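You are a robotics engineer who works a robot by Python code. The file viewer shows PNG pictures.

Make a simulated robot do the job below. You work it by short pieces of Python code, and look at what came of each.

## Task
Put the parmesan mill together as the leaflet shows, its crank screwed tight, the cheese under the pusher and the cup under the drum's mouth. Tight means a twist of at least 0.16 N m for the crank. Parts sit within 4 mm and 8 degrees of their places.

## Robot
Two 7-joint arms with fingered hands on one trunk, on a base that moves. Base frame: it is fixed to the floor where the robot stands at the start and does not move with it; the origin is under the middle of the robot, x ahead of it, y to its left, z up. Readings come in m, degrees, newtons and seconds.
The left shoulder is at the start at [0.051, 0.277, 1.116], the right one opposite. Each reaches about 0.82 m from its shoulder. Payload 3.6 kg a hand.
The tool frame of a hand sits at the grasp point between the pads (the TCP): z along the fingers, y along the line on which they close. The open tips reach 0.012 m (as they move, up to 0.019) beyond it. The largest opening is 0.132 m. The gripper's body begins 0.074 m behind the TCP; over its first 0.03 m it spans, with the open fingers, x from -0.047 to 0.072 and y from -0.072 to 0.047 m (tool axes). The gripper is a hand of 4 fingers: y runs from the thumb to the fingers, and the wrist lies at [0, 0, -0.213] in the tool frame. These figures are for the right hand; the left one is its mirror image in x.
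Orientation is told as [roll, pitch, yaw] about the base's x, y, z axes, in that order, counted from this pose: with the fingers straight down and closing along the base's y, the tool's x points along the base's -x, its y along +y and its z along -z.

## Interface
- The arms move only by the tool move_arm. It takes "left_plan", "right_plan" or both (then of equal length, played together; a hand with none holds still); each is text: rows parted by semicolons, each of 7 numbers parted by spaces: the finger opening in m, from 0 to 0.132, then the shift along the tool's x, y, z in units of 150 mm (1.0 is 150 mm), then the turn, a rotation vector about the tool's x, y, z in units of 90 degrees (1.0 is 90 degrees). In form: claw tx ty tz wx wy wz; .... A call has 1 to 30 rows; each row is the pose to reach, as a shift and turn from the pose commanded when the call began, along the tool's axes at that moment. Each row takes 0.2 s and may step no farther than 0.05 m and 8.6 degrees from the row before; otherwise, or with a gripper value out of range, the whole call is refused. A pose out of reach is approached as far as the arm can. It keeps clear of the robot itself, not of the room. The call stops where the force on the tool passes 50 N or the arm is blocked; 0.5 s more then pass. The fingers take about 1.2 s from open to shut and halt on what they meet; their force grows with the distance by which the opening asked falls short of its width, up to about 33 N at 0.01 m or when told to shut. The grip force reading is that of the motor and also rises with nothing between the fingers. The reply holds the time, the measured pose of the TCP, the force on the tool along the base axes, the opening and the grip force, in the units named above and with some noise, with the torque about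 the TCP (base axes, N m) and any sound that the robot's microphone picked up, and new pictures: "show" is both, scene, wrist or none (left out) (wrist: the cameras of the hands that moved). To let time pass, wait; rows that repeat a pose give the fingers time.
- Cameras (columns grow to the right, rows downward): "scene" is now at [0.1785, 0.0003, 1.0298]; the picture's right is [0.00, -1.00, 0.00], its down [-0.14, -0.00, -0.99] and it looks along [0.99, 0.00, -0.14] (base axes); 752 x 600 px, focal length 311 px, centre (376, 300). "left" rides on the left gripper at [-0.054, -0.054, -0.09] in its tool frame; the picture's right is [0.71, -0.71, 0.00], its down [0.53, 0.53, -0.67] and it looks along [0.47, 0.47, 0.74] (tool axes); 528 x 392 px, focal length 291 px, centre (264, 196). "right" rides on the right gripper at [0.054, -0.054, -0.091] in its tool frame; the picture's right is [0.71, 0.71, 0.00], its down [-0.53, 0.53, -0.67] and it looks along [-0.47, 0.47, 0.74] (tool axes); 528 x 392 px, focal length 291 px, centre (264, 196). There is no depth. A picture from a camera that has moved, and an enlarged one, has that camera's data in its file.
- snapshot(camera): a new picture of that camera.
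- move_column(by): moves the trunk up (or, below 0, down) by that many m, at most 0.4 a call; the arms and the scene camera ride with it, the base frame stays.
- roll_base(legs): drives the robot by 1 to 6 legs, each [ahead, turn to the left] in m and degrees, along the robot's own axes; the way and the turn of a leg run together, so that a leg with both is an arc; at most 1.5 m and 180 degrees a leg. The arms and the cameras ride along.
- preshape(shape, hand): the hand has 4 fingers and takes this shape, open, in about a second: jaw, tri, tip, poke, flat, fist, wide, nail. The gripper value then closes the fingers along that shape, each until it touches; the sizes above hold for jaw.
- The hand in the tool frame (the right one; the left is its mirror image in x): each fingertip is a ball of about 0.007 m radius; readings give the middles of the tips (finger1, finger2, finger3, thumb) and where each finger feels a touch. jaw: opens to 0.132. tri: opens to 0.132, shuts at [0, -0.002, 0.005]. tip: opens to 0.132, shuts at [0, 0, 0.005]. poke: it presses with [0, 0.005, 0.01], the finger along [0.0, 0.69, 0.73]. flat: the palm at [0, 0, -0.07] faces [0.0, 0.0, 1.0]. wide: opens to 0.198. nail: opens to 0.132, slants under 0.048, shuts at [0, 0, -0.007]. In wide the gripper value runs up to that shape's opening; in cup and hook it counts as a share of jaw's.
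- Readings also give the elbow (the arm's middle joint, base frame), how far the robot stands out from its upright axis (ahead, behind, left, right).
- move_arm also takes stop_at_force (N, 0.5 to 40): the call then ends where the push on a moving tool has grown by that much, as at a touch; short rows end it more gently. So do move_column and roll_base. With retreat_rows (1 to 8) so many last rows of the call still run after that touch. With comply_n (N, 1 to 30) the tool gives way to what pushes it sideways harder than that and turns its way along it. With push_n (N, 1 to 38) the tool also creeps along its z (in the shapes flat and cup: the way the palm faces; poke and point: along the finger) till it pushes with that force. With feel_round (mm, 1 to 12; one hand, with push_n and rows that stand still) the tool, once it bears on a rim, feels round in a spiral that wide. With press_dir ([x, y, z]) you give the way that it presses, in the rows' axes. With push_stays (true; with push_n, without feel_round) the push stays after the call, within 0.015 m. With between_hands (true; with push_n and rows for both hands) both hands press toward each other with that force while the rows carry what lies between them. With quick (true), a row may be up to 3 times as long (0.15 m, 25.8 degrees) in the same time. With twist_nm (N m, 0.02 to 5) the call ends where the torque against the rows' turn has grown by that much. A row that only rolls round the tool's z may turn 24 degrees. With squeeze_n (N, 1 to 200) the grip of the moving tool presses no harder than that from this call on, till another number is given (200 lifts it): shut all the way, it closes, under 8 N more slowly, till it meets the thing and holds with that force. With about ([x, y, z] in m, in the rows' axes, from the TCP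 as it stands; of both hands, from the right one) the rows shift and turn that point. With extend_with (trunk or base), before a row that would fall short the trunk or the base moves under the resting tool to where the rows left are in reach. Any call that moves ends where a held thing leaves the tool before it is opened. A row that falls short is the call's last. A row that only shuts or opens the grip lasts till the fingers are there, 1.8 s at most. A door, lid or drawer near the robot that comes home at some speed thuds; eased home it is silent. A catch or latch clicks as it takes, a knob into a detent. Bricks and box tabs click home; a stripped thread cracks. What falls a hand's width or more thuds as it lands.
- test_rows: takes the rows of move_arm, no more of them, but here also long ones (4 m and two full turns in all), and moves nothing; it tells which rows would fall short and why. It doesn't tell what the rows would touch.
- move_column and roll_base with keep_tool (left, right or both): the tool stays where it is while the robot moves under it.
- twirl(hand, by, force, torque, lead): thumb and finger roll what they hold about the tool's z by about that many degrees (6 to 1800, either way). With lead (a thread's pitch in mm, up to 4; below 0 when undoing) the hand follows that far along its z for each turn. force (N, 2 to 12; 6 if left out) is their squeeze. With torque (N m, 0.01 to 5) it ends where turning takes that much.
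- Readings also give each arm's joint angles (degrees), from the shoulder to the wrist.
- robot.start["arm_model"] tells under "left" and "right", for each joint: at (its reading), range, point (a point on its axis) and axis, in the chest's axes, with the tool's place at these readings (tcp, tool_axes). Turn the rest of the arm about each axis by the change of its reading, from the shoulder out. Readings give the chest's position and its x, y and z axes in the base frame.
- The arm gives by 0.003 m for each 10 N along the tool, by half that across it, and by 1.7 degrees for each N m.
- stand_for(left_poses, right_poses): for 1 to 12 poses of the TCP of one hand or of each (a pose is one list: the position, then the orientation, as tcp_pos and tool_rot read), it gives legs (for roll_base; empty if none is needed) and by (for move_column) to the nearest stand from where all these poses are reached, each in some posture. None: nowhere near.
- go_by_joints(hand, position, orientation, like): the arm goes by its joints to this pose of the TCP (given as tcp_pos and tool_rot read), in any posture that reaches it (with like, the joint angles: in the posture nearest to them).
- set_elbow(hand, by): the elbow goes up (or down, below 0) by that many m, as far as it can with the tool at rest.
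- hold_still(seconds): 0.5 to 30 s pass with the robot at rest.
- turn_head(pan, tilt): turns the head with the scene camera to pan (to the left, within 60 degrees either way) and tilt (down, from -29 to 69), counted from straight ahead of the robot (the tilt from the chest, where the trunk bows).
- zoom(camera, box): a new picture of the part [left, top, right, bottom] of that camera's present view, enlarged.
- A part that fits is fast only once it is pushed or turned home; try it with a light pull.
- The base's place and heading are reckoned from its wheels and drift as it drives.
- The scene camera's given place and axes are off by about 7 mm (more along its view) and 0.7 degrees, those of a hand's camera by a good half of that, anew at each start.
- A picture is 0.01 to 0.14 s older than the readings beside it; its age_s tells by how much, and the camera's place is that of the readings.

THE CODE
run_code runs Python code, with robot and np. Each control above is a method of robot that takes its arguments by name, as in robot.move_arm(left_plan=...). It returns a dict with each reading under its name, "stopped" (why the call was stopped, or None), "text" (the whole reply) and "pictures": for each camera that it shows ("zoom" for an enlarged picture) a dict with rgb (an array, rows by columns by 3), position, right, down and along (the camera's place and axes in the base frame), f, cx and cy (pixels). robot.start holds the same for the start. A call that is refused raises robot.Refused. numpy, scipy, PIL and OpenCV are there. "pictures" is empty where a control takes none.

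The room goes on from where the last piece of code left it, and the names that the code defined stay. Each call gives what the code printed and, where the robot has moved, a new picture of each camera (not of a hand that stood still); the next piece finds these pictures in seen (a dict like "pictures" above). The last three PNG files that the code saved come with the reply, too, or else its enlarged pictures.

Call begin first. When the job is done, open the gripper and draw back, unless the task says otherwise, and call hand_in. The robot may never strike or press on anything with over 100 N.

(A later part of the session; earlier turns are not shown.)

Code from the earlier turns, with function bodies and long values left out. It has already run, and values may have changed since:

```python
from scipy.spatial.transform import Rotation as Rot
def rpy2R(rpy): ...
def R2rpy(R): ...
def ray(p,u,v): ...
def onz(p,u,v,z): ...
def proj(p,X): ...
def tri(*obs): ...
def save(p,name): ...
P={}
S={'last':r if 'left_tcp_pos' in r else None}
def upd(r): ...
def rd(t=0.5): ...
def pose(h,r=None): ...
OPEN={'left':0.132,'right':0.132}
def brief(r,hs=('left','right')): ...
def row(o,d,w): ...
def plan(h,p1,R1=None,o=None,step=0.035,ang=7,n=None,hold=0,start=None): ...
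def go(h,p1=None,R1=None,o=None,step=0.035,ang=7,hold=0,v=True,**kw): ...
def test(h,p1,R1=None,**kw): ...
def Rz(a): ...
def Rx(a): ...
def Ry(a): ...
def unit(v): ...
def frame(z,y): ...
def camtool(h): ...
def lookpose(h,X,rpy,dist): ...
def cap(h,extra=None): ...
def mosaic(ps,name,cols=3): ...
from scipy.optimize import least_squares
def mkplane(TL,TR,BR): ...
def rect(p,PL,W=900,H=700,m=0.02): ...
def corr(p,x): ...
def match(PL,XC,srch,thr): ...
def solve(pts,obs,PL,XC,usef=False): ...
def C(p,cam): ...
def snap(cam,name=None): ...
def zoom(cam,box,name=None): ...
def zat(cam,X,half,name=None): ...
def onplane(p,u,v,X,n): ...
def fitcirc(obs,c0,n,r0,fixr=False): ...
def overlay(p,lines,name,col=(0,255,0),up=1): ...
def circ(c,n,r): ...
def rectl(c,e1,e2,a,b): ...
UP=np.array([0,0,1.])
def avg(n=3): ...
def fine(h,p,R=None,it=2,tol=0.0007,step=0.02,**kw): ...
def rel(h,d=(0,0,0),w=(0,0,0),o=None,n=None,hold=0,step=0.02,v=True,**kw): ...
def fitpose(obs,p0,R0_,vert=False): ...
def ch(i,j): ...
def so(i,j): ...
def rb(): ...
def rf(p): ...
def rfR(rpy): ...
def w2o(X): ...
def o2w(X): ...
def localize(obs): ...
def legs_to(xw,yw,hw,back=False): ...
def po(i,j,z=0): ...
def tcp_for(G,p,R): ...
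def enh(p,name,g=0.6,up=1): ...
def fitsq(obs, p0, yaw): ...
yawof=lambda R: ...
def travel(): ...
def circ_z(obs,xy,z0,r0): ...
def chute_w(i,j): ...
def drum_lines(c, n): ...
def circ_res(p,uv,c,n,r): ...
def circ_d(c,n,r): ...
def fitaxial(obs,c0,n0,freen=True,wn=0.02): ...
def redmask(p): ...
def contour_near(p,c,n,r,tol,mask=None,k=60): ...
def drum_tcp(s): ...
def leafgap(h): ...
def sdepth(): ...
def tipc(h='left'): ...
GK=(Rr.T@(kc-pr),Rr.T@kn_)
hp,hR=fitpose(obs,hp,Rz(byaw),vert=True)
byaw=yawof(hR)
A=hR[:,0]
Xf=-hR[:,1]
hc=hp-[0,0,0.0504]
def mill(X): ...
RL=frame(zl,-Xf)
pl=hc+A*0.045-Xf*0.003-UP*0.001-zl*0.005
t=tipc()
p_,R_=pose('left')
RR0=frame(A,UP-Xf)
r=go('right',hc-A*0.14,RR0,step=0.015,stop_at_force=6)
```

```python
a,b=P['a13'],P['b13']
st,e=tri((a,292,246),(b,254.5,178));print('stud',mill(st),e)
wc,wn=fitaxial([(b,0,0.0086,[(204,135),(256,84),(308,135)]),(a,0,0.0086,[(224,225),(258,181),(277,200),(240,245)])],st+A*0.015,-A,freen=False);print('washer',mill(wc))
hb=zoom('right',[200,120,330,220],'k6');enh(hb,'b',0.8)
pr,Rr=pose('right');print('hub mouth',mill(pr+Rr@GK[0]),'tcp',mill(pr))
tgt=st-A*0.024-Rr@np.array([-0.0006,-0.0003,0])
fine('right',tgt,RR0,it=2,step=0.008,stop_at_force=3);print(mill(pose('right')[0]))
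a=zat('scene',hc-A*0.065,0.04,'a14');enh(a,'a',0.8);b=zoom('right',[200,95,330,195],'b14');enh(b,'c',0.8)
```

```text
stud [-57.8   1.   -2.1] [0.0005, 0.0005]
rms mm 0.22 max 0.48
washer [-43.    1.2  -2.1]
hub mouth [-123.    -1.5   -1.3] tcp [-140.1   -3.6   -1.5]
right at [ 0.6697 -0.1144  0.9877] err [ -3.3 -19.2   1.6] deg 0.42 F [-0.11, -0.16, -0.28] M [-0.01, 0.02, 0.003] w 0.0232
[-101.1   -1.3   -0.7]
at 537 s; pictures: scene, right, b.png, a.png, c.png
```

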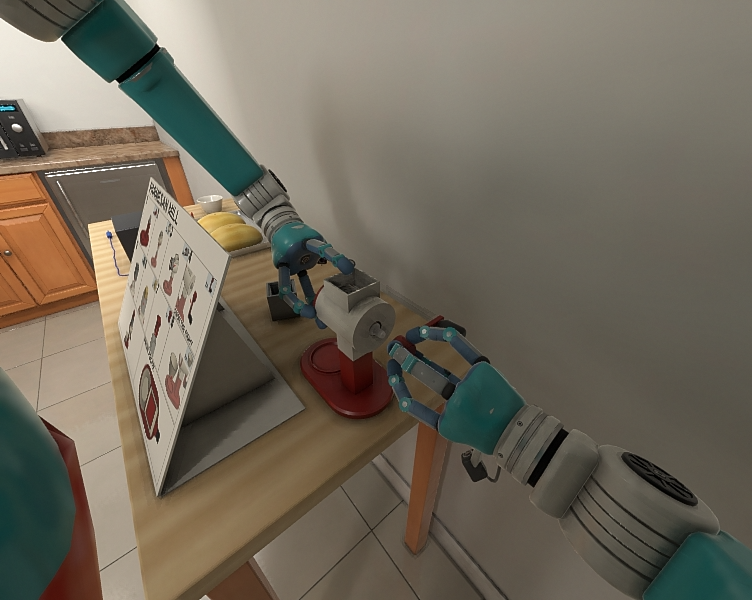

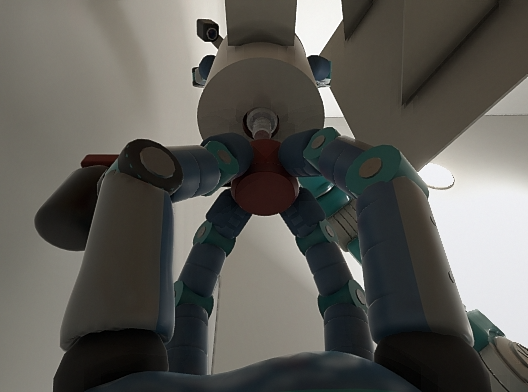

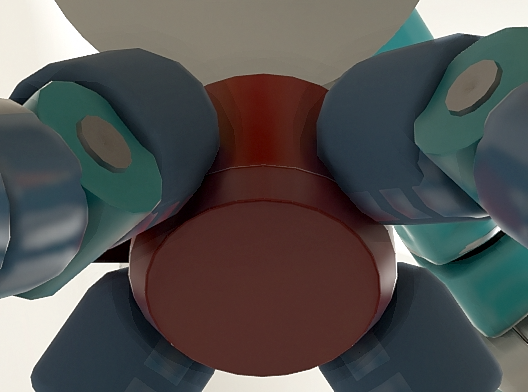

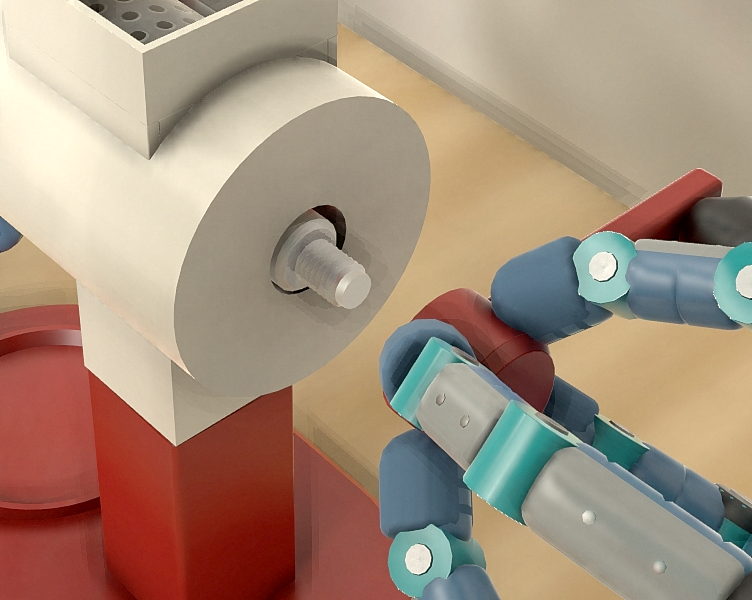

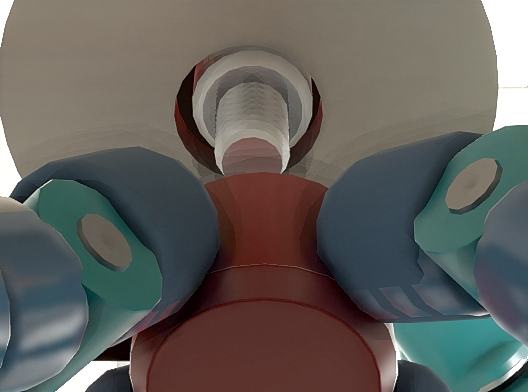

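```python
brief(S['last'],('right',));print(S['last']['chest position'])
test('right',st-A*0.002,RR0)
```

```text
t 536.9 stopped: None
  right [0.6697, -0.1144, 0.9877] [90.4, -45.1, -4.9] F [-0.11, -0.16, -0.28] M [-0.01, 0.02, 0.003] w 0.0232 g 15.3
    q [32.4, -5.5, -60.0, 55.2, 143.4, -30.0, -166.0] elb [0.4989, -0.5528, 1.0866]
  # left_touch: [-, [0.0003, 0.0336, 0.0059], -, [-0.0003, -0.0339, 0.0049]]
  # right_touch: [[0.013, 0.0003, 0.0051], [0.001, 0.0141, 0.0055], [-0.0138, -0.001, 0.0036], [-0.0006, -0.0142, 0.0051]]
[0.3134, -0.3392, 1.3418]
right hand would fall short: row 1, 2, 3, 4, 5, 6 (row 1: the arm would meet the robot's body; short by 0.007 m and 0.0 degrees; the last pose is in reach with the trunk moved by -0.05 m; with extend_with the robot looks for a place from which the rows are in reach)
right fingertips at the last pose, as now bent (base frame): [[0.664, -0.069, 0.976], [0.664, -0.069, 0.999], [0.688, -0.072, 1.0], [0.688, -0.071, 0.975]]
at 537 s; pictures: scene
```

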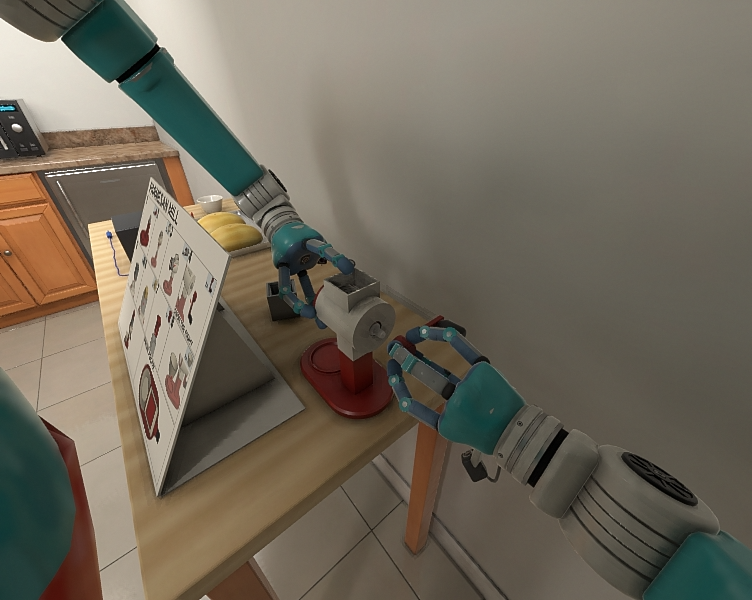

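```python
r=rel('left',o=0.09,hold=3,v=False)
r=rel('right',-A*0.04,step=0.01,v=False)
r=upd(robot.move_column(by=-0.08,keep_tool='both',stop_at_force=8));brief(r);print(r['chest position'],leafgap('left'),tipc())
r=upd(robot.set_elbow(hand='right',by=0.05));brief(r,('right',))
test('right',st-A*0.0,RR0)
```

```text
t 546.1 stopped: None
  left [0.6816, 0.0306, 0.9892] [0.1, 59.8, 85.3] F [0.4, 0.0, 0.5] M [0.02, -0.02, 0.0] w 0.0908 g 0.0
    q [75.0, 84.0, -120.5, 87.7, -0.1, 65.3, -44.5] elb [0.4993, 0.2173, 1.3127]
  right [0.6644, -0.1555, 0.9896] [90.4, -45.1, -4.9] F [0.2, 0.4, -0.3] M [0.02, 0.01, -0.02] w 0.0225 g 15.7
    q [37.4, 9.8, -66.1, 83.3, 136.4, -15.3, -144.5] elb [0.5344, -0.6309, 1.0216]
  # right_touch: [[0.0127, 0.0018, 0.005], [0.001, 0.0138, 0.0046], [-0.0145, -0.0005, 0.0041], [-0.001, -0.0143, 0.0047]]
[0.313, -0.3398, 1.2644] (0.083, array([0.697, 0.214, 1.096])) [40.  -1.9 -1.7]
t 547.3 stopped: None
  right [0.6642, -0.1554, 0.9897] [90.4, -45.1, -4.9] F [-0.6, -0.1, 0.0] M [0.02, -0.02, -0.01] w 0.0225 g 15.5
    q [41.8, 11.7, -71.3, 83.8, 158.7, -12.2, -161.9] elb [0.5486, -0.6355, 1.0378]
  # right_touch: [[0.013, 0.0004, 0.0047], [0.0008, 0.0139, 0.0045], [-0.0135, -0.0008, 0.004], [-0.0006, -0.0132, 0.0046]]
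  # right hand out of reach, approached as far as the arm can: row 1
every row is in reach
right fingertips at the last pose, as now bent (base frame): [[0.667, -0.065, 0.973], [0.666, -0.065, 0.997], [0.691, -0.067, 0.998], [0.69, -0.067, 0.973]]
at 547 s; pictures: scene, right, left
```

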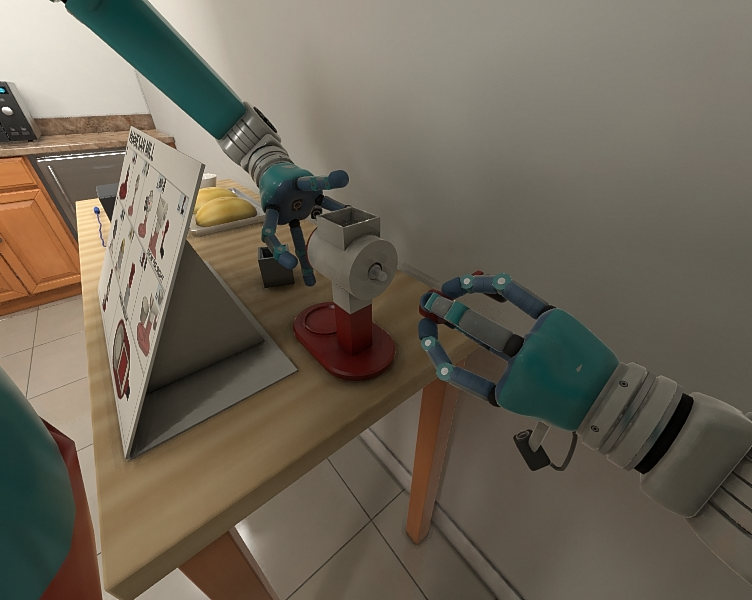

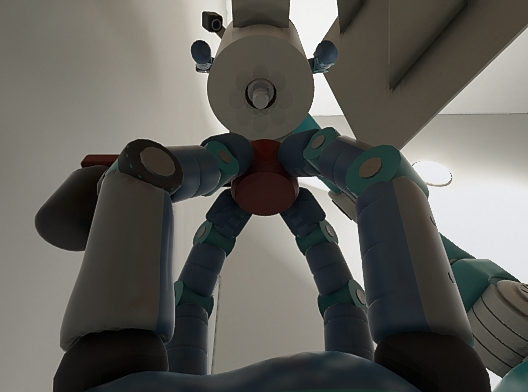

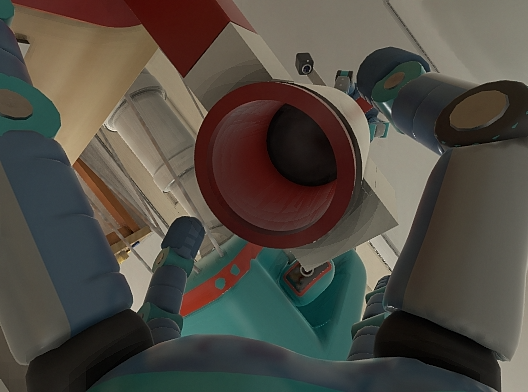

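```python
AM=robot.start['arm_model']
def fk(h,q,r=None):
    r=r or S['last'];m=AM[h];Rc=np.array(r['chest axes']).T;pc=np.array(r['chest position'])
    Rm=np.eye(3);t=np.zeros(3);pts=[]
    for i in range(7):
        pt_=np.array(m['point'][i]);pts.append(Rm@pt_+t)
        Ri=Rot.from_rotvec(unit(m['axis'][i])*np.radians(q[i]-m['at'][i])).as_matrix()
        t=Rm@(pt_-Ri@pt_)+t;Rm=Rm@Ri
    return pc+Rc@(Rm@np.array(m['tcp'])+t),Rc@Rm@np.array(m['tool_axes']).T,[pc+Rc@x for x in pts]
def ik(h,p,R,q0,ez=None):
    rg=np.array(AM[h]['range'])
    def f(q):
        pp,RR_,pts=fk(h,q);e=list((pp-p)*1000)+list(np.degrees(Rot.from_matrix(RR_@R.T).as_rotvec())*3)+list((q-q0)*0.001)
        if ez is not None: e.append((pts[3][2]-ez)*100)
        return e
    s=least_squares(f,np.clip(q0,rg[:,0]+1,rg[:,1]-1),bounds=(rg[:,0],rg[:,1]));return s.x.round(1),round(float(np.linalg.norm(s.fun[:6])),2),fk(h,s.x)[2][3].round(3)
print(fk('right',S['last']['right_joint angles'])[0],pose('right')[0])
for ez in(1.08,1.12,1.16,1.2,1.25):
    print(ez,ik('right',hc-A*0.065,RR0,np.array([60,15,-95,80,20,30,-20.]),ez))
    print('   ',ik('right',hc-A*0.28+UP*0.05,RR0,np.array([60,15,-95,80,20,30,-20.]),ez+0.03))
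```

```text
[ 0.6656 -0.1547  0.9905] [ 0.6642 -0.1554  0.9897]
1.08 (array([ 55.2,  -0.4, -82.9,  66.5,  36. ,  16. , -26.8]), 0.0, array([ 0.585, -0.556,  1.08 ]))
    (array([ 47.7,  40.5, -78.6, 110.2,  27.2,  12.2, -18.8]), 0.0, array([ 0.564, -0.775,  1.11 ]))
1.12 (array([ 65.4,  -0.3, -96.4,  66.5,  69.8,  25.1, -46.1]), 0.0, array([ 0.609, -0.544,  1.12 ]))
    (array([ 57.7,  41.4, -90.5, 110.3,  60.2,  19.7, -46.8]), 0.0, array([ 0.593, -0.768,  1.15 ]))
1.16 (array([  75.4,   -2.7, -109.6,   66.3,   88.8,   36. ,  -50.1]), 0.0, array([ 0.622, -0.521,  1.16 ]))
    (array([  67.9,   40.3, -102.6,  110.2,   75.1,   29.6,  -56.5]), 0.0, array([ 0.619, -0.751,  1.19 ]))
1.2 (array([  85.9,   -8. , -124.3,   66. ,  104.9,   48.4,  -47.9]), 0.0, array([ 0.622, -0.485,  1.2  ]))
    (array([  78.1,   36.9, -114.8,  110. ,   84.6,   40.9,  -60. ]), 0.0, array([ 0.64 , -0.722,  1.23 ]))
1.25 (array([  99.8,  -21.1, -147. ,   65.3,  128.1,   66. ,  -37.5]), 0.21, array([ 0.588, -0.419,  1.239]))
    (array([  91. ,   28.3, -130.8,  109.5,   94.7,   57.8,  -60.1]), 0.0, array([ 0.659, -0.663,  1.28 ]))
at 547 s; pictures: none, as the robot has not moved
```

```python
r=upd(robot.set_elbow(hand='right',by=-0.04));brief(r,('right',))
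r=go('right',st-A*0.03,RR0,step=0.008,stop_at_force=3)
rows=[row(0,[0,0,0.02],[0,0,0])]+[row(0,[0,0,0.02+0.001*i],[0,0,np.radians(30*i)]) for i in range(1,12)]
print(robot.test_rows(right_plan=';'.join(rows))['text'])
```

```text
t 548.9 stopped: None
  right [0.6646, -0.1554, 0.9895] [90.4, -45.1, -4.8] F [0.4, -0.2, -0.6] M [0.02, 0.02, -0.01] w 0.0225 g 15.1
    q [31.2, 6.4, -58.0, 83.4, 113.7, -21.9, -129.0] elb [0.5089, -0.6208, 1.0018]
  # right_touch: [[0.0128, 0.0007, 0.0053], [0.0006, 0.0139, 0.0049], [-0.0141, -0.0009, 0.0041], [-0.0012, -0.013, 0.0046]]
t 551.6 stopped: None
  right [0.6746, -0.102, 0.9852] [89.6, -45.1, -4.9] F [0.1, -0.4, 0.3] M [-0.01, 0.0, 0.0] w 0.0225 g 15.6
    q [33.5, -4.0, -55.9, 71.2, 112.8, -22.9, -132.5] elb [0.5061, -0.5641, 1.0117]
  # right_touch: [[0.0135, 0.0008, 0.0045], [0.0011, 0.0141, 0.0045], [-0.0145, -0.0004, 0.0037], [-0.0007, -0.0132, 0.0054]]
  # right joints allow a turn about the tool's z of: [340.0, -20.0]
    err mm [ 1.5 -0.7 -1.1] deg 0.4
every row is in reach
right fingertips at the last pose, as now bent (base frame): [[0.674, -0.065, 0.97], [0.662, -0.064, 0.989], [0.683, -0.066, 1.002], [0.694, -0.067, 0.981]]
at 552 s; pictures: scene, right
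```

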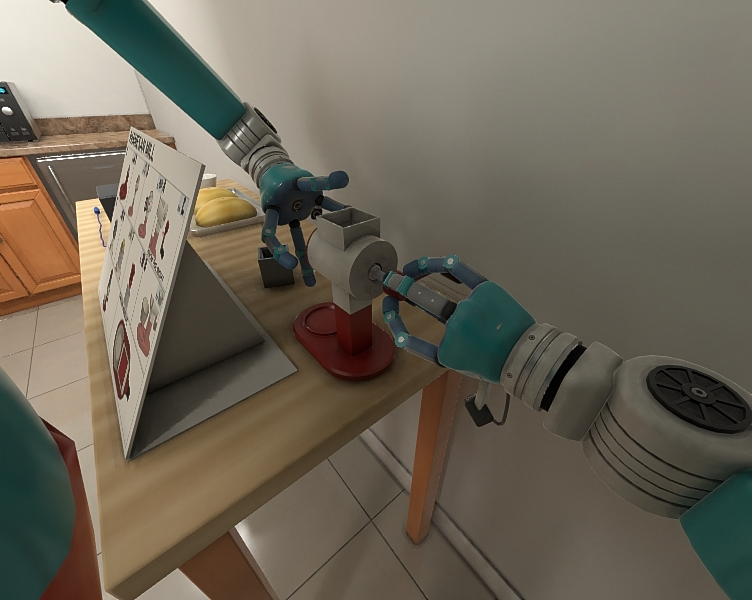

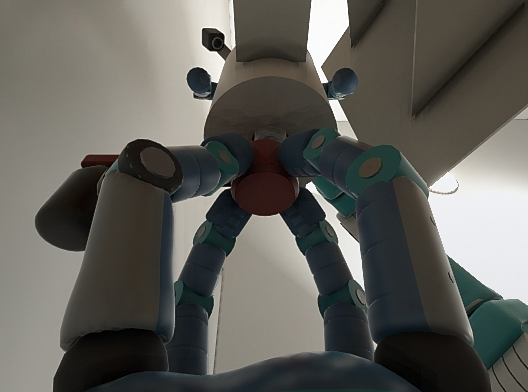

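```python
t=tipc();rel('left',A*(42-t[0])/1000,v=False)
r=rel('left',o=0.0,hold=2,squeeze_n=24);r=rd(1);print(tipc())
r=rel('left',-A*0.001,step=0.0005,v=False);r=rd(1);brief(r,('left',));print(tipc(),r['left_mean force'])
a=zat('scene',hc-A*0.065,0.04,'a14');enh(a,'a',0.8);b=zoom('right',[200,105,330,225],'b14');enh(b,'c',0.8)
pr,Rr=pose('right');print(mill(pr))
```

```text
t 554.4 stopped: None
  left [0.6815, 0.0341, 0.9893] [0.0, 59.8, 85.2] F [-0.7, 2.7, 1.8] M [-0.03, -0.02, -0.06] w 0.0551 g 24.9
    q [75.1, 84.3, -120.5, 87.3, -0.3, 66.0, -44.4] elb [0.497, 0.2149, 1.3102]
  # left_touch: [-, [0.0013, 0.0305, 0.0108], -, [0.0017, -0.0374, 0.0107]]
  # right_touch: [[0.0109, -0.0001, 0.0046], [-0.0017, 0.0134, 0.0039], [-0.0155, -0.0003, 0.0047], [0.0006, -0.014, 0.0048]]
  # left joints allow a turn about the tool's z of: [140.0, -230.0]
  # heard: pop
[42.3 -2.1 -1.2]
t 557.6 stopped: None
  left [0.6806, 0.0324, 0.9914] [0.0, 60.0, 85.3] F [-0.3, 1.1, 0.2] M [0.01, -0.01, 0.02] w 0.0551 g 24.2
    q [75.2, 84.3, -120.4, 87.8, -0.3, 65.6, -44.2] elb [0.4989, 0.2148, 1.3104]
  # left_touch: [-, [0.0008, 0.0298, 0.0105], -, [0.0027, -0.0371, 0.0113]]
  # right_touch: [[0.0111, 0.0004, 0.004], [-0.0003, 0.0136, 0.005], [-0.0156, -0.0009, 0.0064], [0.0005, -0.0145, 0.0034]]
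[41.7 -3.   0.5] [0.14, 1.88, 1.16]
[-87.3   2.8  -3.3]
at 558 s; pictures: scene, left, a.png, c.png
```

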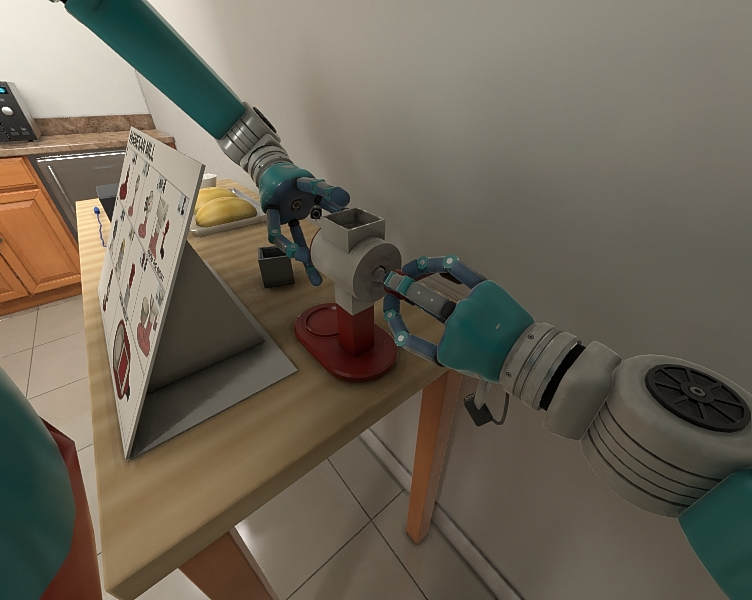

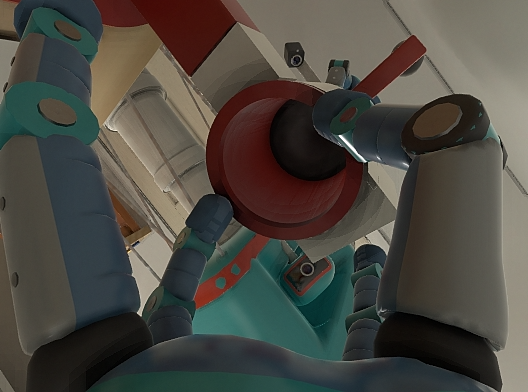

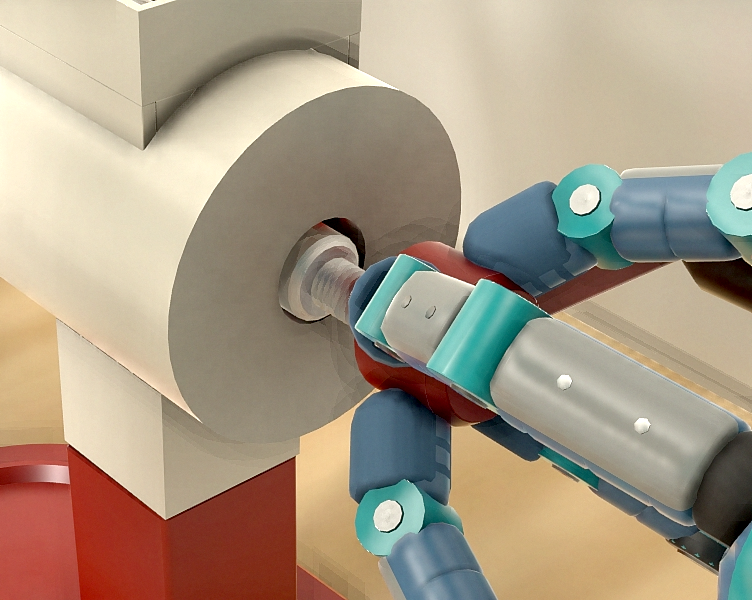

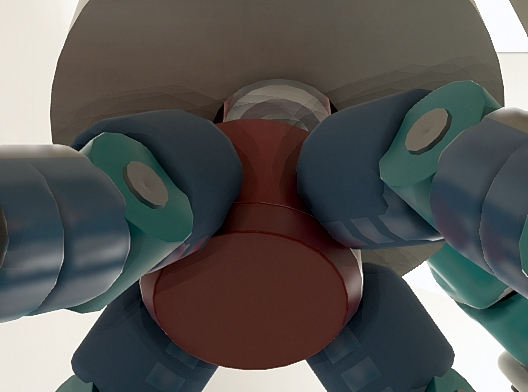

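```python
brief(S['last'],('right',))
a0=zat('scene',hc-[0,0,0.06],0.15,'a15')
r=rel('right',-A*0.035,step=0.004)
r=rel('left',o=0.092,hold=3);rd()
a=zat('scene',hc-[0,0,0.06],0.15,'a16')
bl=[rectl(hp,A,Xf,.05,.05),rectl(hp-[0,0,0.1137],A,Xf,.036,.036),rectl(hp-[0,0,0.186],A,Xf,.036,.036)]
overlay(a,bl,'a')
a=zat('scene',hp-[0,0,0.1137],0.04,'a17');enh(a,'b',0.8)
b=zoom('left',[150,0,330,134]);enh(b,'c',0.8)
```

```text
t 557.6 stopped: None
  right [0.675, -0.101, 0.9851] [89.6, -45.1, -4.9] F [0.3, -0.2, -0.2] M [-0.02, 0.0, 0.04] w 0.0224 g 22.0
    q [33.6, -4.1, -55.8, 71.0, 112.7, -22.9, -132.5] elb [0.5067, -0.5632, 1.0109]
  # left_touch: [-, [0.0008, 0.0298, 0.0105], -, [0.0027, -0.0371, 0.0113]]
  # right_touch: [[0.0111, 0.0004, 0.004], [-0.0003, 0.0136, 0.005], [-0.0156, -0.0009, 0.0064], [0.0005, -0.0145, 0.0034]]
t 559.9 stopped: None
  right [0.6715, -0.136, 0.9851] [89.6, -45.1, -4.9] F [-0.4, -0.7, 0.3] M [0.06, -0.05, 0.0] w 0.0225 g 21.9
    q [31.6, 2.2, -56.7, 78.8, 111.2, -22.7, -128.8] elb [0.5057, -0.5994, 1.0047]
  # left_touch: [-, [0.001, 0.0297, 0.011], -, [0.003, -0.0379, 0.0112]]
  # right_touch: [[0.011, -0.0004, 0.0037], [-0.0009, 0.0137, 0.0058], [-0.0164, -0.0007, 0.0068], [0.0001, -0.0144, 0.0036]]
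  # right joints allow a turn about the tool's z of: [340.0, -40.0]
t 561.8 stopped: None
  left [0.6822, 0.0325, 0.9893] [0.1, 59.9, 85.4] F [0.3, -0.3, -0.9] M [0.0, 0.02, -0.02] w 0.094 g 0.1
    q [75.2, 84.3, -120.4, 87.8, -0.3, 65.5, -44.2] elb [0.4989, 0.2148, 1.3104]
  # right_touch: [[0.0106, -0.0005, 0.0035], [-0.0012, 0.0126, 0.0059], [-0.0162, -0.0016, 0.006], [0.0001, -0.0139, 0.0042]]
  # left joints allow a turn about the tool's z of: [140.0, -230.0]
at 562 s; pictures: scene, right, left, a.png, b.png, c.png
```

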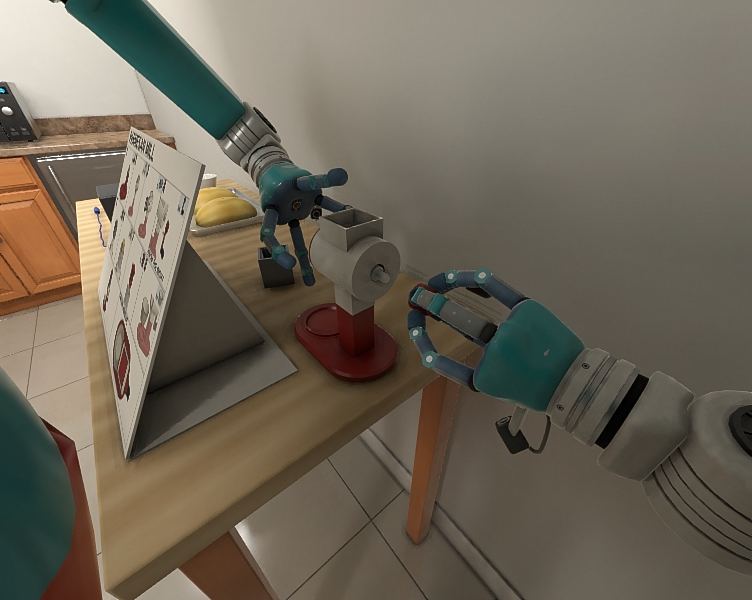

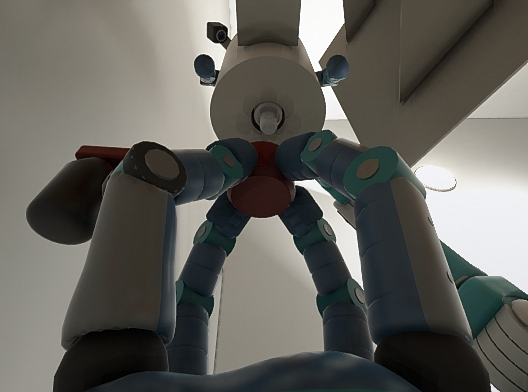

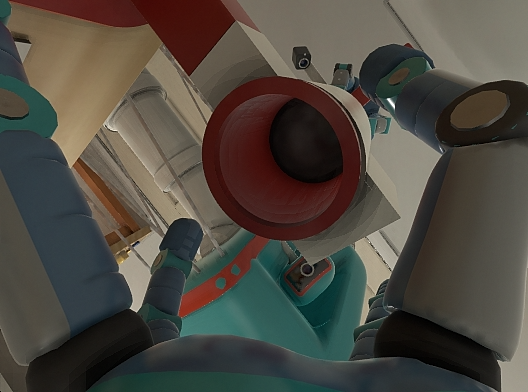

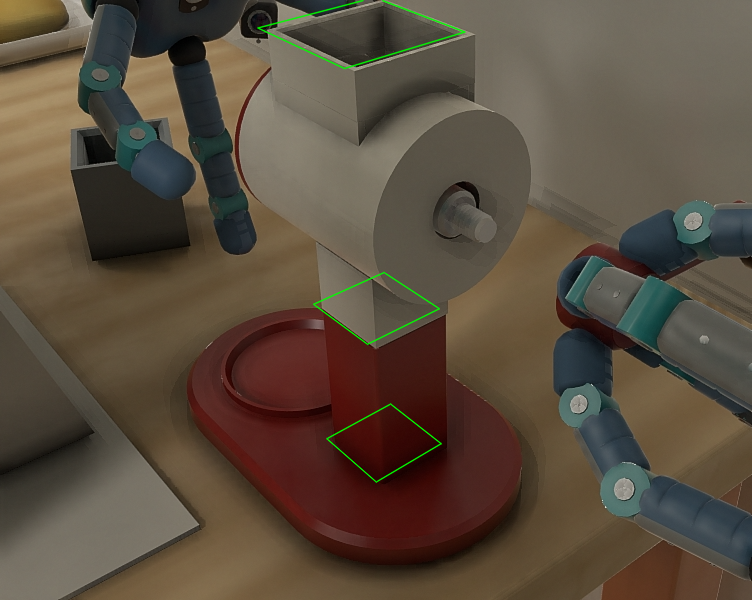

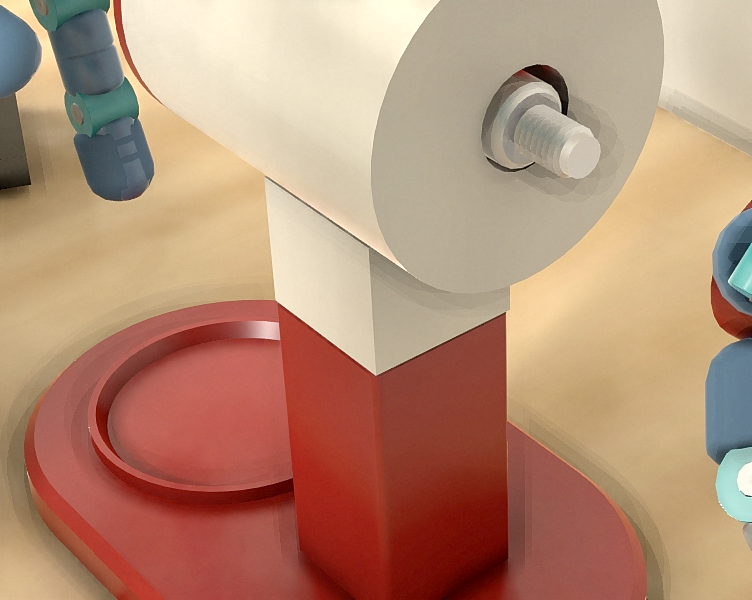

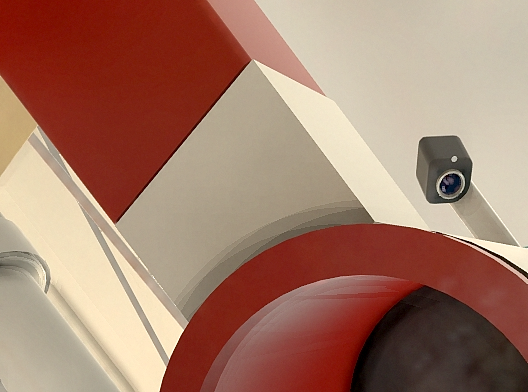

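```python
r=rel('right',-A*0.06,step=0.015,v=False)
r=rel('left',A*0.035,step=0.008,v=False)
r=rel('left',UP*0.16,step=0.02,v=False)
go('left',[hp[0]+0.02,hp[1]-0.0,1.17],rpy2R([0,0,byaw]),step=0.02,ang=6)
upd(robot.preshape(shape='jaw',hand='left'));OPEN['left']=0.132
go('left',[hp[0],hp[1]-0.005,1.12],None,o=0.068,step=0.015,v=False);rd()
a=zat('scene',hp-[0,0,0.05],0.09,'a11');b=zat('left',hp,0.06,'b11')
```

```text
t 569.9 stopped: None
  left [0.7009, -0.0161, 1.1722] [-0.3, -0.1, 85.0] F [-0.5, -0.1, 0.3] M [0.0, 0.02, -0.04] w 0.094 g 0.0
    q [120.1, 85.1, -111.2, 117.9, -65.9, 78.0, 43.2] elb [0.4904, 0.1794, 1.432]
  # right_touch: [[0.0109, 0.0001, 0.0047], [-0.0008, 0.0134, 0.0051], [-0.016, -0.0008, 0.0067], [-0.0002, -0.0144, 0.0052]]
  # left joints allow a turn about the tool's z of: [220.0, -140.0]
    err mm [ 1.2 -2.3  2.2] deg 0.3
at 573 s; pictures: scene, right, left, 591_zoom.png, 593_zoom.png
```

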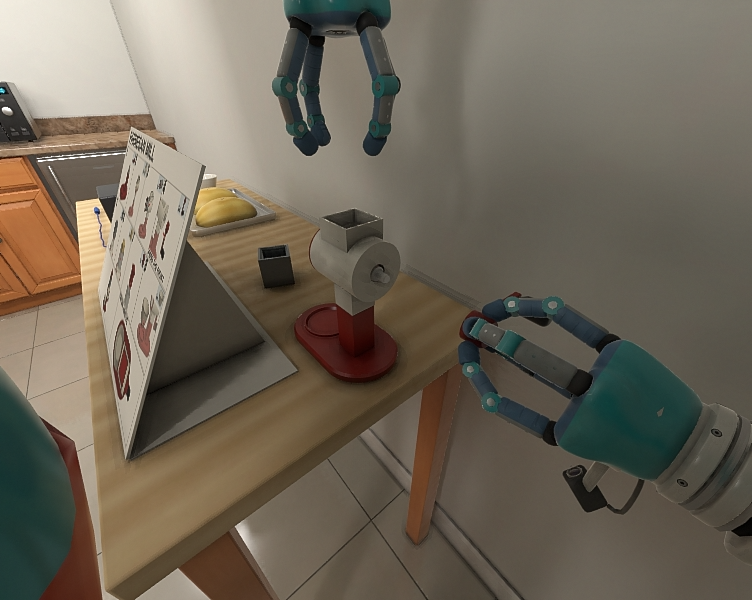

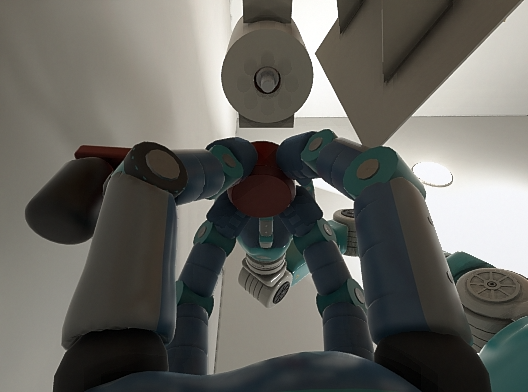

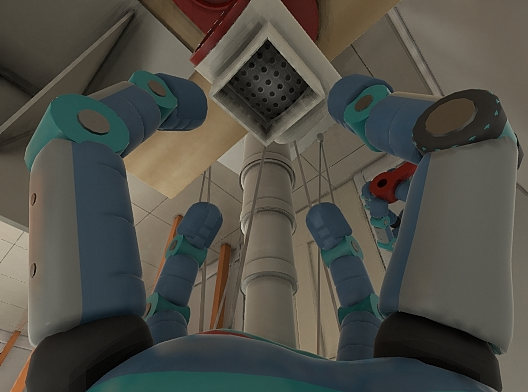

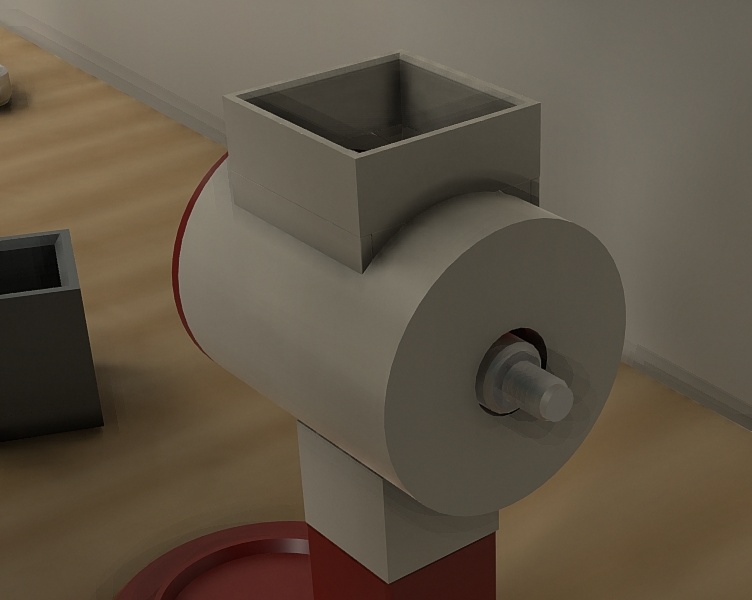

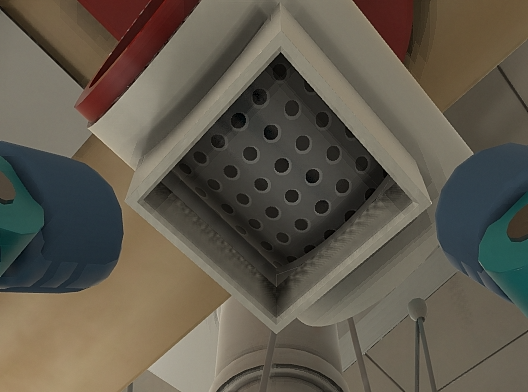

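```python
a,b=P['a11'],P['b11'];hp_old=hp.copy()
obs=[(a,ch(-1,1),(356,158)),(a,ch(1,1),(223,95)),(a,ch(1,-1),(401,51)),(a,ch(-1,-1),(541,103)),(b,ch(-1,1),(276,333)),(b,ch(-1,-1),(431,204)),(b,ch(1,-1),(280,40)),(b,ch(1,1),(125,200)),(a,so(-1,1),(389,583)),(a,so(1,1),(306,520)),(a,so(-1,-1),(499,528))]
hp,hR=fitpose(obs,hp,Rz(byaw));print(hp,hp-hp_old,Rot.from_matrix(hR).as_euler('xyz',degrees=True))
byaw=yawof(hR);A=Rz(byaw)[:,0];Xf=-Rz(byaw)[:,1];hc=hp-[0,0,0.0504]
Rg=rpy2R([0,0,byaw])
fine('left',hp+UP*0.025,Rg,it=2,step=0.01,stop_at_force=3)
r=rel('left',[0,0,hp[2]+0.003-pose('left')[0][2]],step=0.003,stop_at_force=3,v=False)
r=rel('left',o=0.0,hold=2,squeeze_n=22);r=rd(1);print(r['left_mean force'],r['left_fingertips'])
```

```text
fit res mm [0.5 0.5 0.4 0.2 0.5 0.5 1.5 0.5 0.2 0.1 0. ]
[ 0.6804 -0.0176  1.0386] [ 0.0007 -0.0039 -0.0002] [-0.1137  0.0523 84.5925]
left at [ 0.6798 -0.0173  1.0635] err [-0.6  0.3 -0.1] deg 0.24 F [-0.16, -0.02, 0.04] M [0.01, 0.0, -0.007] w 0.0683
t 582.9 stopped: None
  left [0.6795, -0.0162, 1.0402] [0.3, -0.1, 84.7] F [0.5, 0.1, -0.4] M [-0.02, 0.01, 0.0] w 0.0481 g 22.0
    q [107.3, 80.7, -119.9, 125.7, -82.6, 59.3, 52.4] elb [0.5239, 0.181, 1.4015]
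  # left_touch: [[-0.0236, -0.0003, 0.0034], [0.0009, 0.0233, 0.0039], [0.0267, 0.0001, 0.0037], [0.0006, -0.0268, 0.005]]
  # right_touch: [[0.0111, -0.0003, 0.0044], [-0.0008, 0.0131, 0.0054], [-0.0161, -0.0027, 0.0068], [-0.0001, -0.0134, 0.0042]]
  # left joints allow a turn about the tool's z of: [220.0, -120.0]
[0.0, 0.01, 0.02] [[-0.0269, 0.0002, 0.0044], [-0.0006, 0.0259, 0.0036], [0.0299, -0.0001, 0.0038], [0.0004, -0.0302, 0.005]]
at 584 s; pictures: scene, left
```

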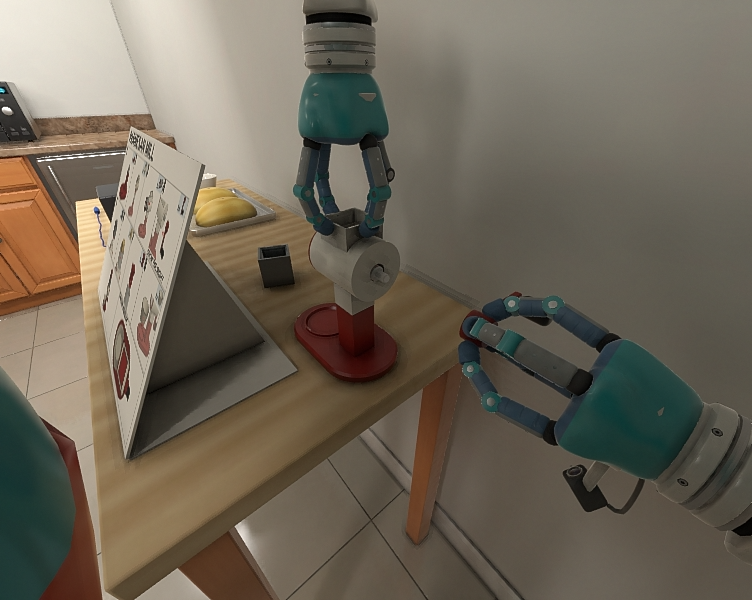

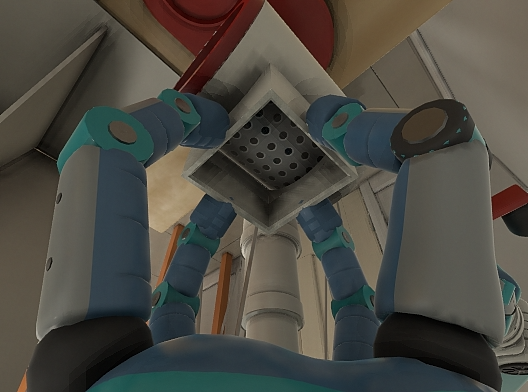

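```python
ims=[zat('scene',hp-[0,0,0.15],0.09)]
for i in range(5):
    r=rel('left',[0,0,0.0006],v=False);h_=[l for l in r['text'].split('\n') if 'heard' in l];r=rd(1);print(r['left_tcp_pos'],r['left_mean force'],h_)
    if r['left_mean force'][2]<-5.5: break
ims.append(zat('scene',hp-[0,0,0.15],0.09));npull=i+1
mosaic(ims,'a',2)
```

```text
[0.6784, -0.017, 1.0412] [0.06, 0.0, -0.01] []
[0.6791, -0.0167, 1.0413] [-0.24, -0.13, 0.01] []
[0.6791, -0.0167, 1.0413] [0.02, -0.14, 0.12] []
[0.678, -0.0167, 1.0425] [-0.02, -0.39, -1.92] []
[0.6778, -0.0176, 1.0438] [0.36, -0.03, -1.86] []
at 593 s; pictures: scene, left, a.png
```

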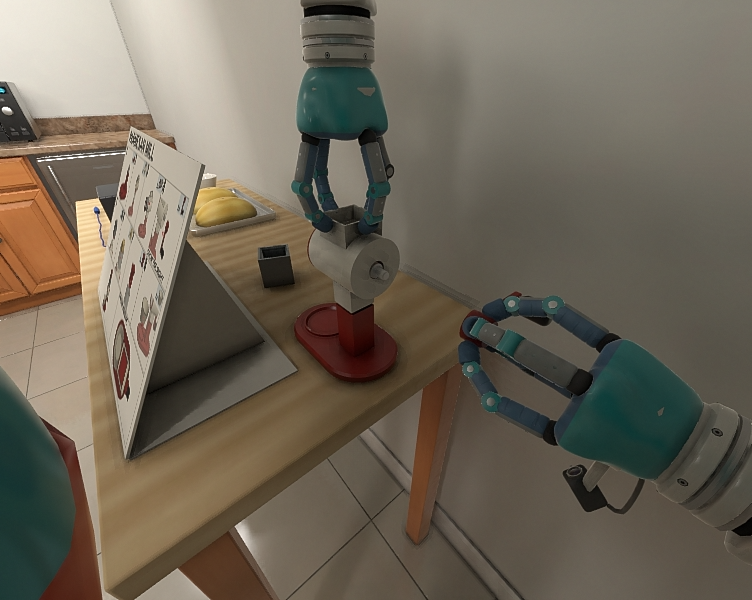

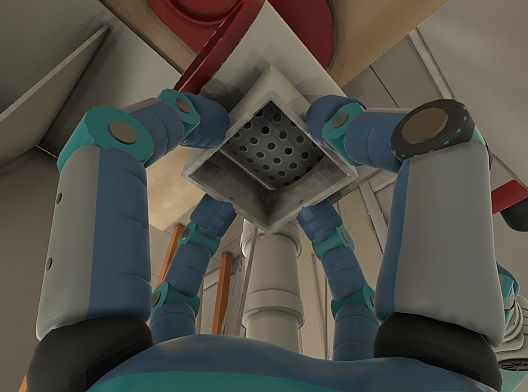

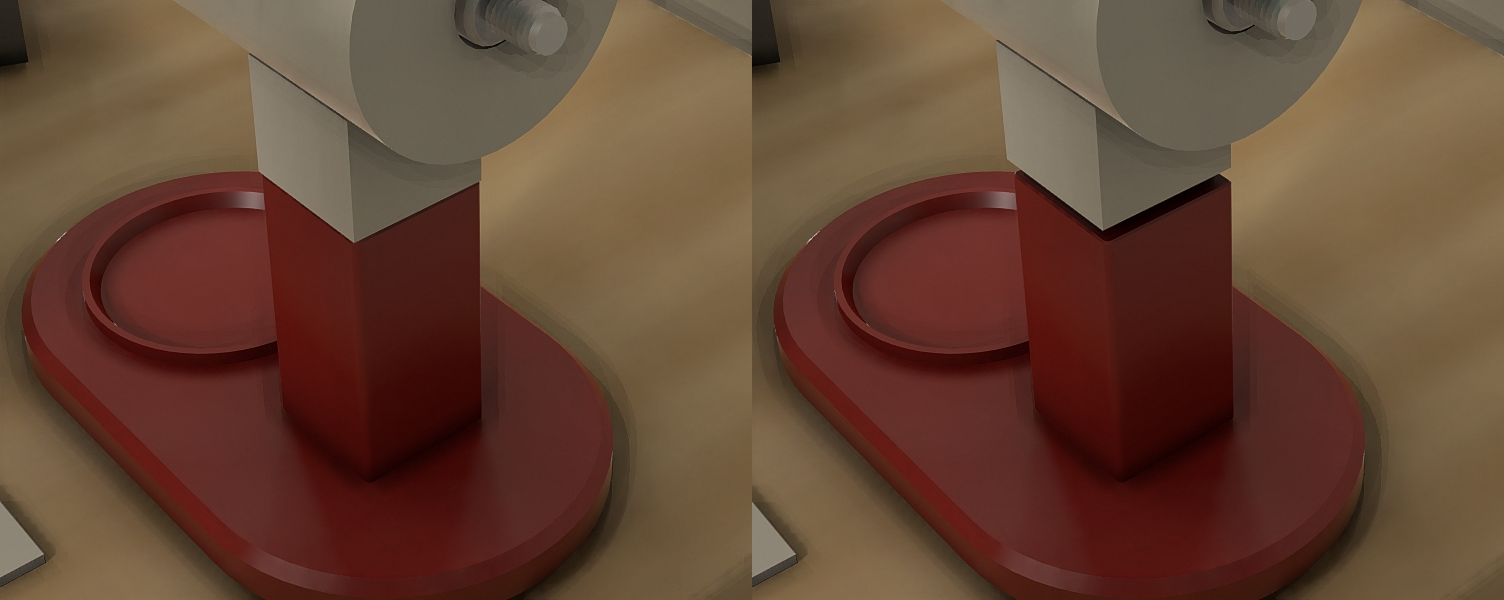

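```python
def heard(r): return [l for l in r['text'].split('\n') if 'heard' in l]
r=rel('left',[0.0008,0,-0.008],step=0.001,stop_at_force=9)
r=rd(1);print(r['left_mean force'])
ims=[zat('scene',hp-[0,0,0.15],0.09)]
```

```text
t 595.6 stopped: None
  left [0.6802, -0.017, 1.0403] [0.1, -0.1, 84.6] F [-1.2, -0.2, 6.2] M [0.01, -0.02, -0.01] w 0.0481 g 22.4
    q [106.9, 80.7, -119.7, 125.7, -82.9, 59.2, 52.5] elb [0.5226, 0.1761, 1.3979]
  # left_touch: [[-0.0245, 0.0001, 0.0036], [-0.0003, 0.0233, 0.0038], [0.026, -0.0003, 0.004], [-0.0003, -0.0272, 0.0043]]
  # right_touch: [[0.0111, -0.0001, 0.0037], [-0.0012, 0.0125, 0.0051], [-0.0163, -0.0023, 0.0064], [-0.0005, -0.0138, 0.0037]]
  # left joints allow a turn about the tool's z of: [220.0, -120.0]
  # heard: snap
[-1.28, -0.65, 6.08]
at 597 s; pictures: scene, left, 625_zoom.png
```

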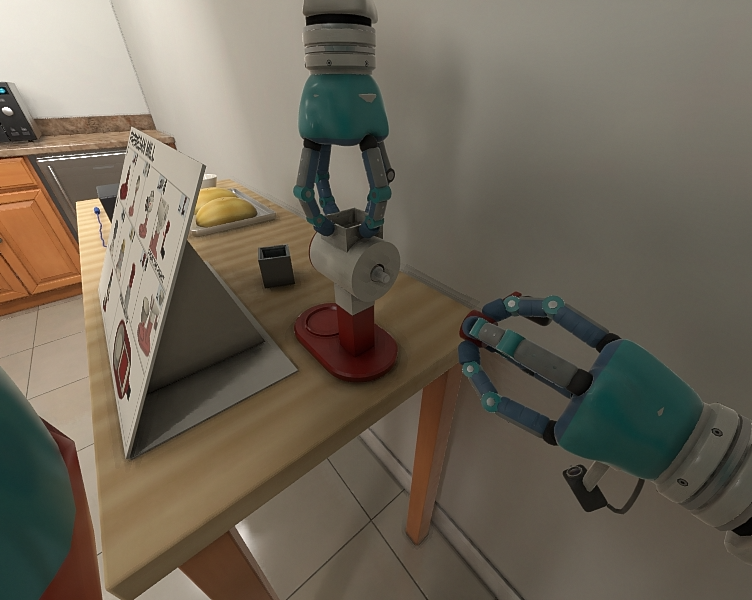

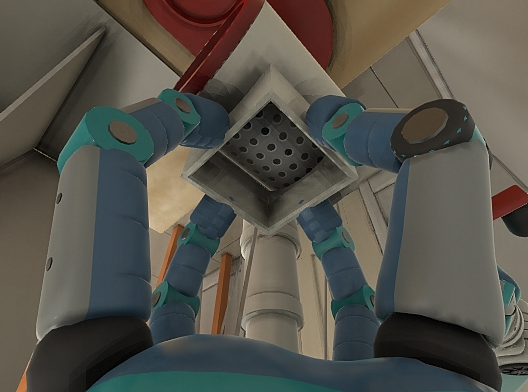

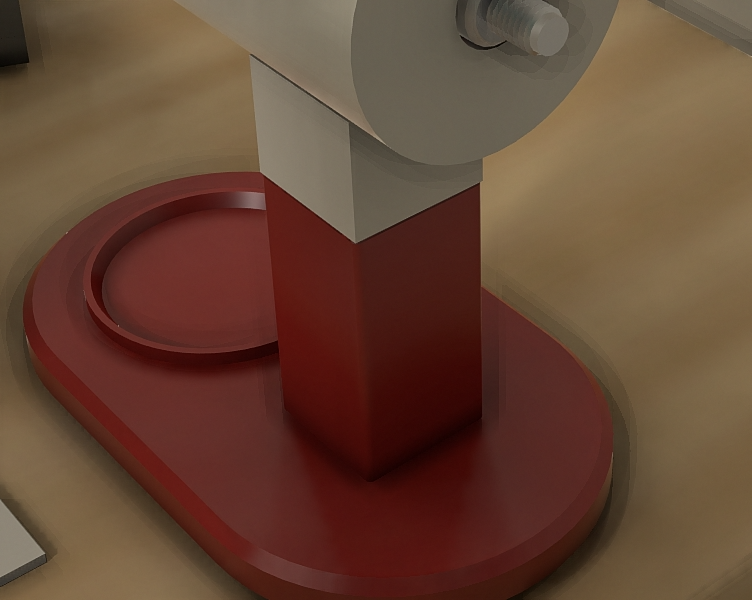

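```python
for i in range(9):
    r=rel('left',[0,0,0.0008],v=False);h_=heard(r);r=rd(0.7);print(r['left_tcp_pos'],r['left_mean force'],h_)
    if r['left_mean force'][2]<-3.0: break
im=zat('scene',hp-[0,0,0.15],0.09)
for i in range(4):
    r=rel('left',[0,0,-0.0008],v=False);h_=heard(r);r=rd(0.7);print(r['left_tcp_pos'],r['left_mean force'],h_)
    if r['left_mean force'][2]>-0.8: break
r=rel('left',o=0.07,hold=3,v=False);print(heard(r))
r=rel('left',UP*0.07,step=0.01,v=False)
pr,Rr=pose('right')
go('right',pr+UP*0.06-A*0.04,Rz(25)@RR0,step=0.015,ang=4,v=False)
robot.turn_head(pan=30,tilt=30);rd();pr,Rr=pose('right')
a=zat('scene',pr+Rr@[-0.015,-0.015,0],0.08,'k7');b=zoom('right',[10,110,330,260],'k8');c=zat('left',pr+Rr@[-0.015,-0.015,0],0.08,'k9')
save(a,'a');enh(b,'b',0.8,2);save(c,'c')
```

```text
[0.6802, -0.017, 1.0402] [-1.0, -0.49, 5.77] []
[0.6802, -0.017, 1.0403] [-0.83, -0.81, 4.16] []
[0.6801, -0.0169, 1.0404] [-0.1, -1.93, 1.97] []
[0.6802, -0.017, 1.0405] [-1.96, -0.51, -0.59] []
[0.6802, -0.017, 1.0405] [-2.28, -0.53, -1.03] []
[0.6803, -0.017, 1.0406] [-2.26, -0.64, -3.36] []
[0.6803, -0.017, 1.0406] [-2.22, -0.96, -3.36] []
[0.6801, -0.0169, 1.0404] [-0.97, -2.27, 1.07] []
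[]
at 616 s; pictures: scene, right, left, a.png, b.png, c.png
```

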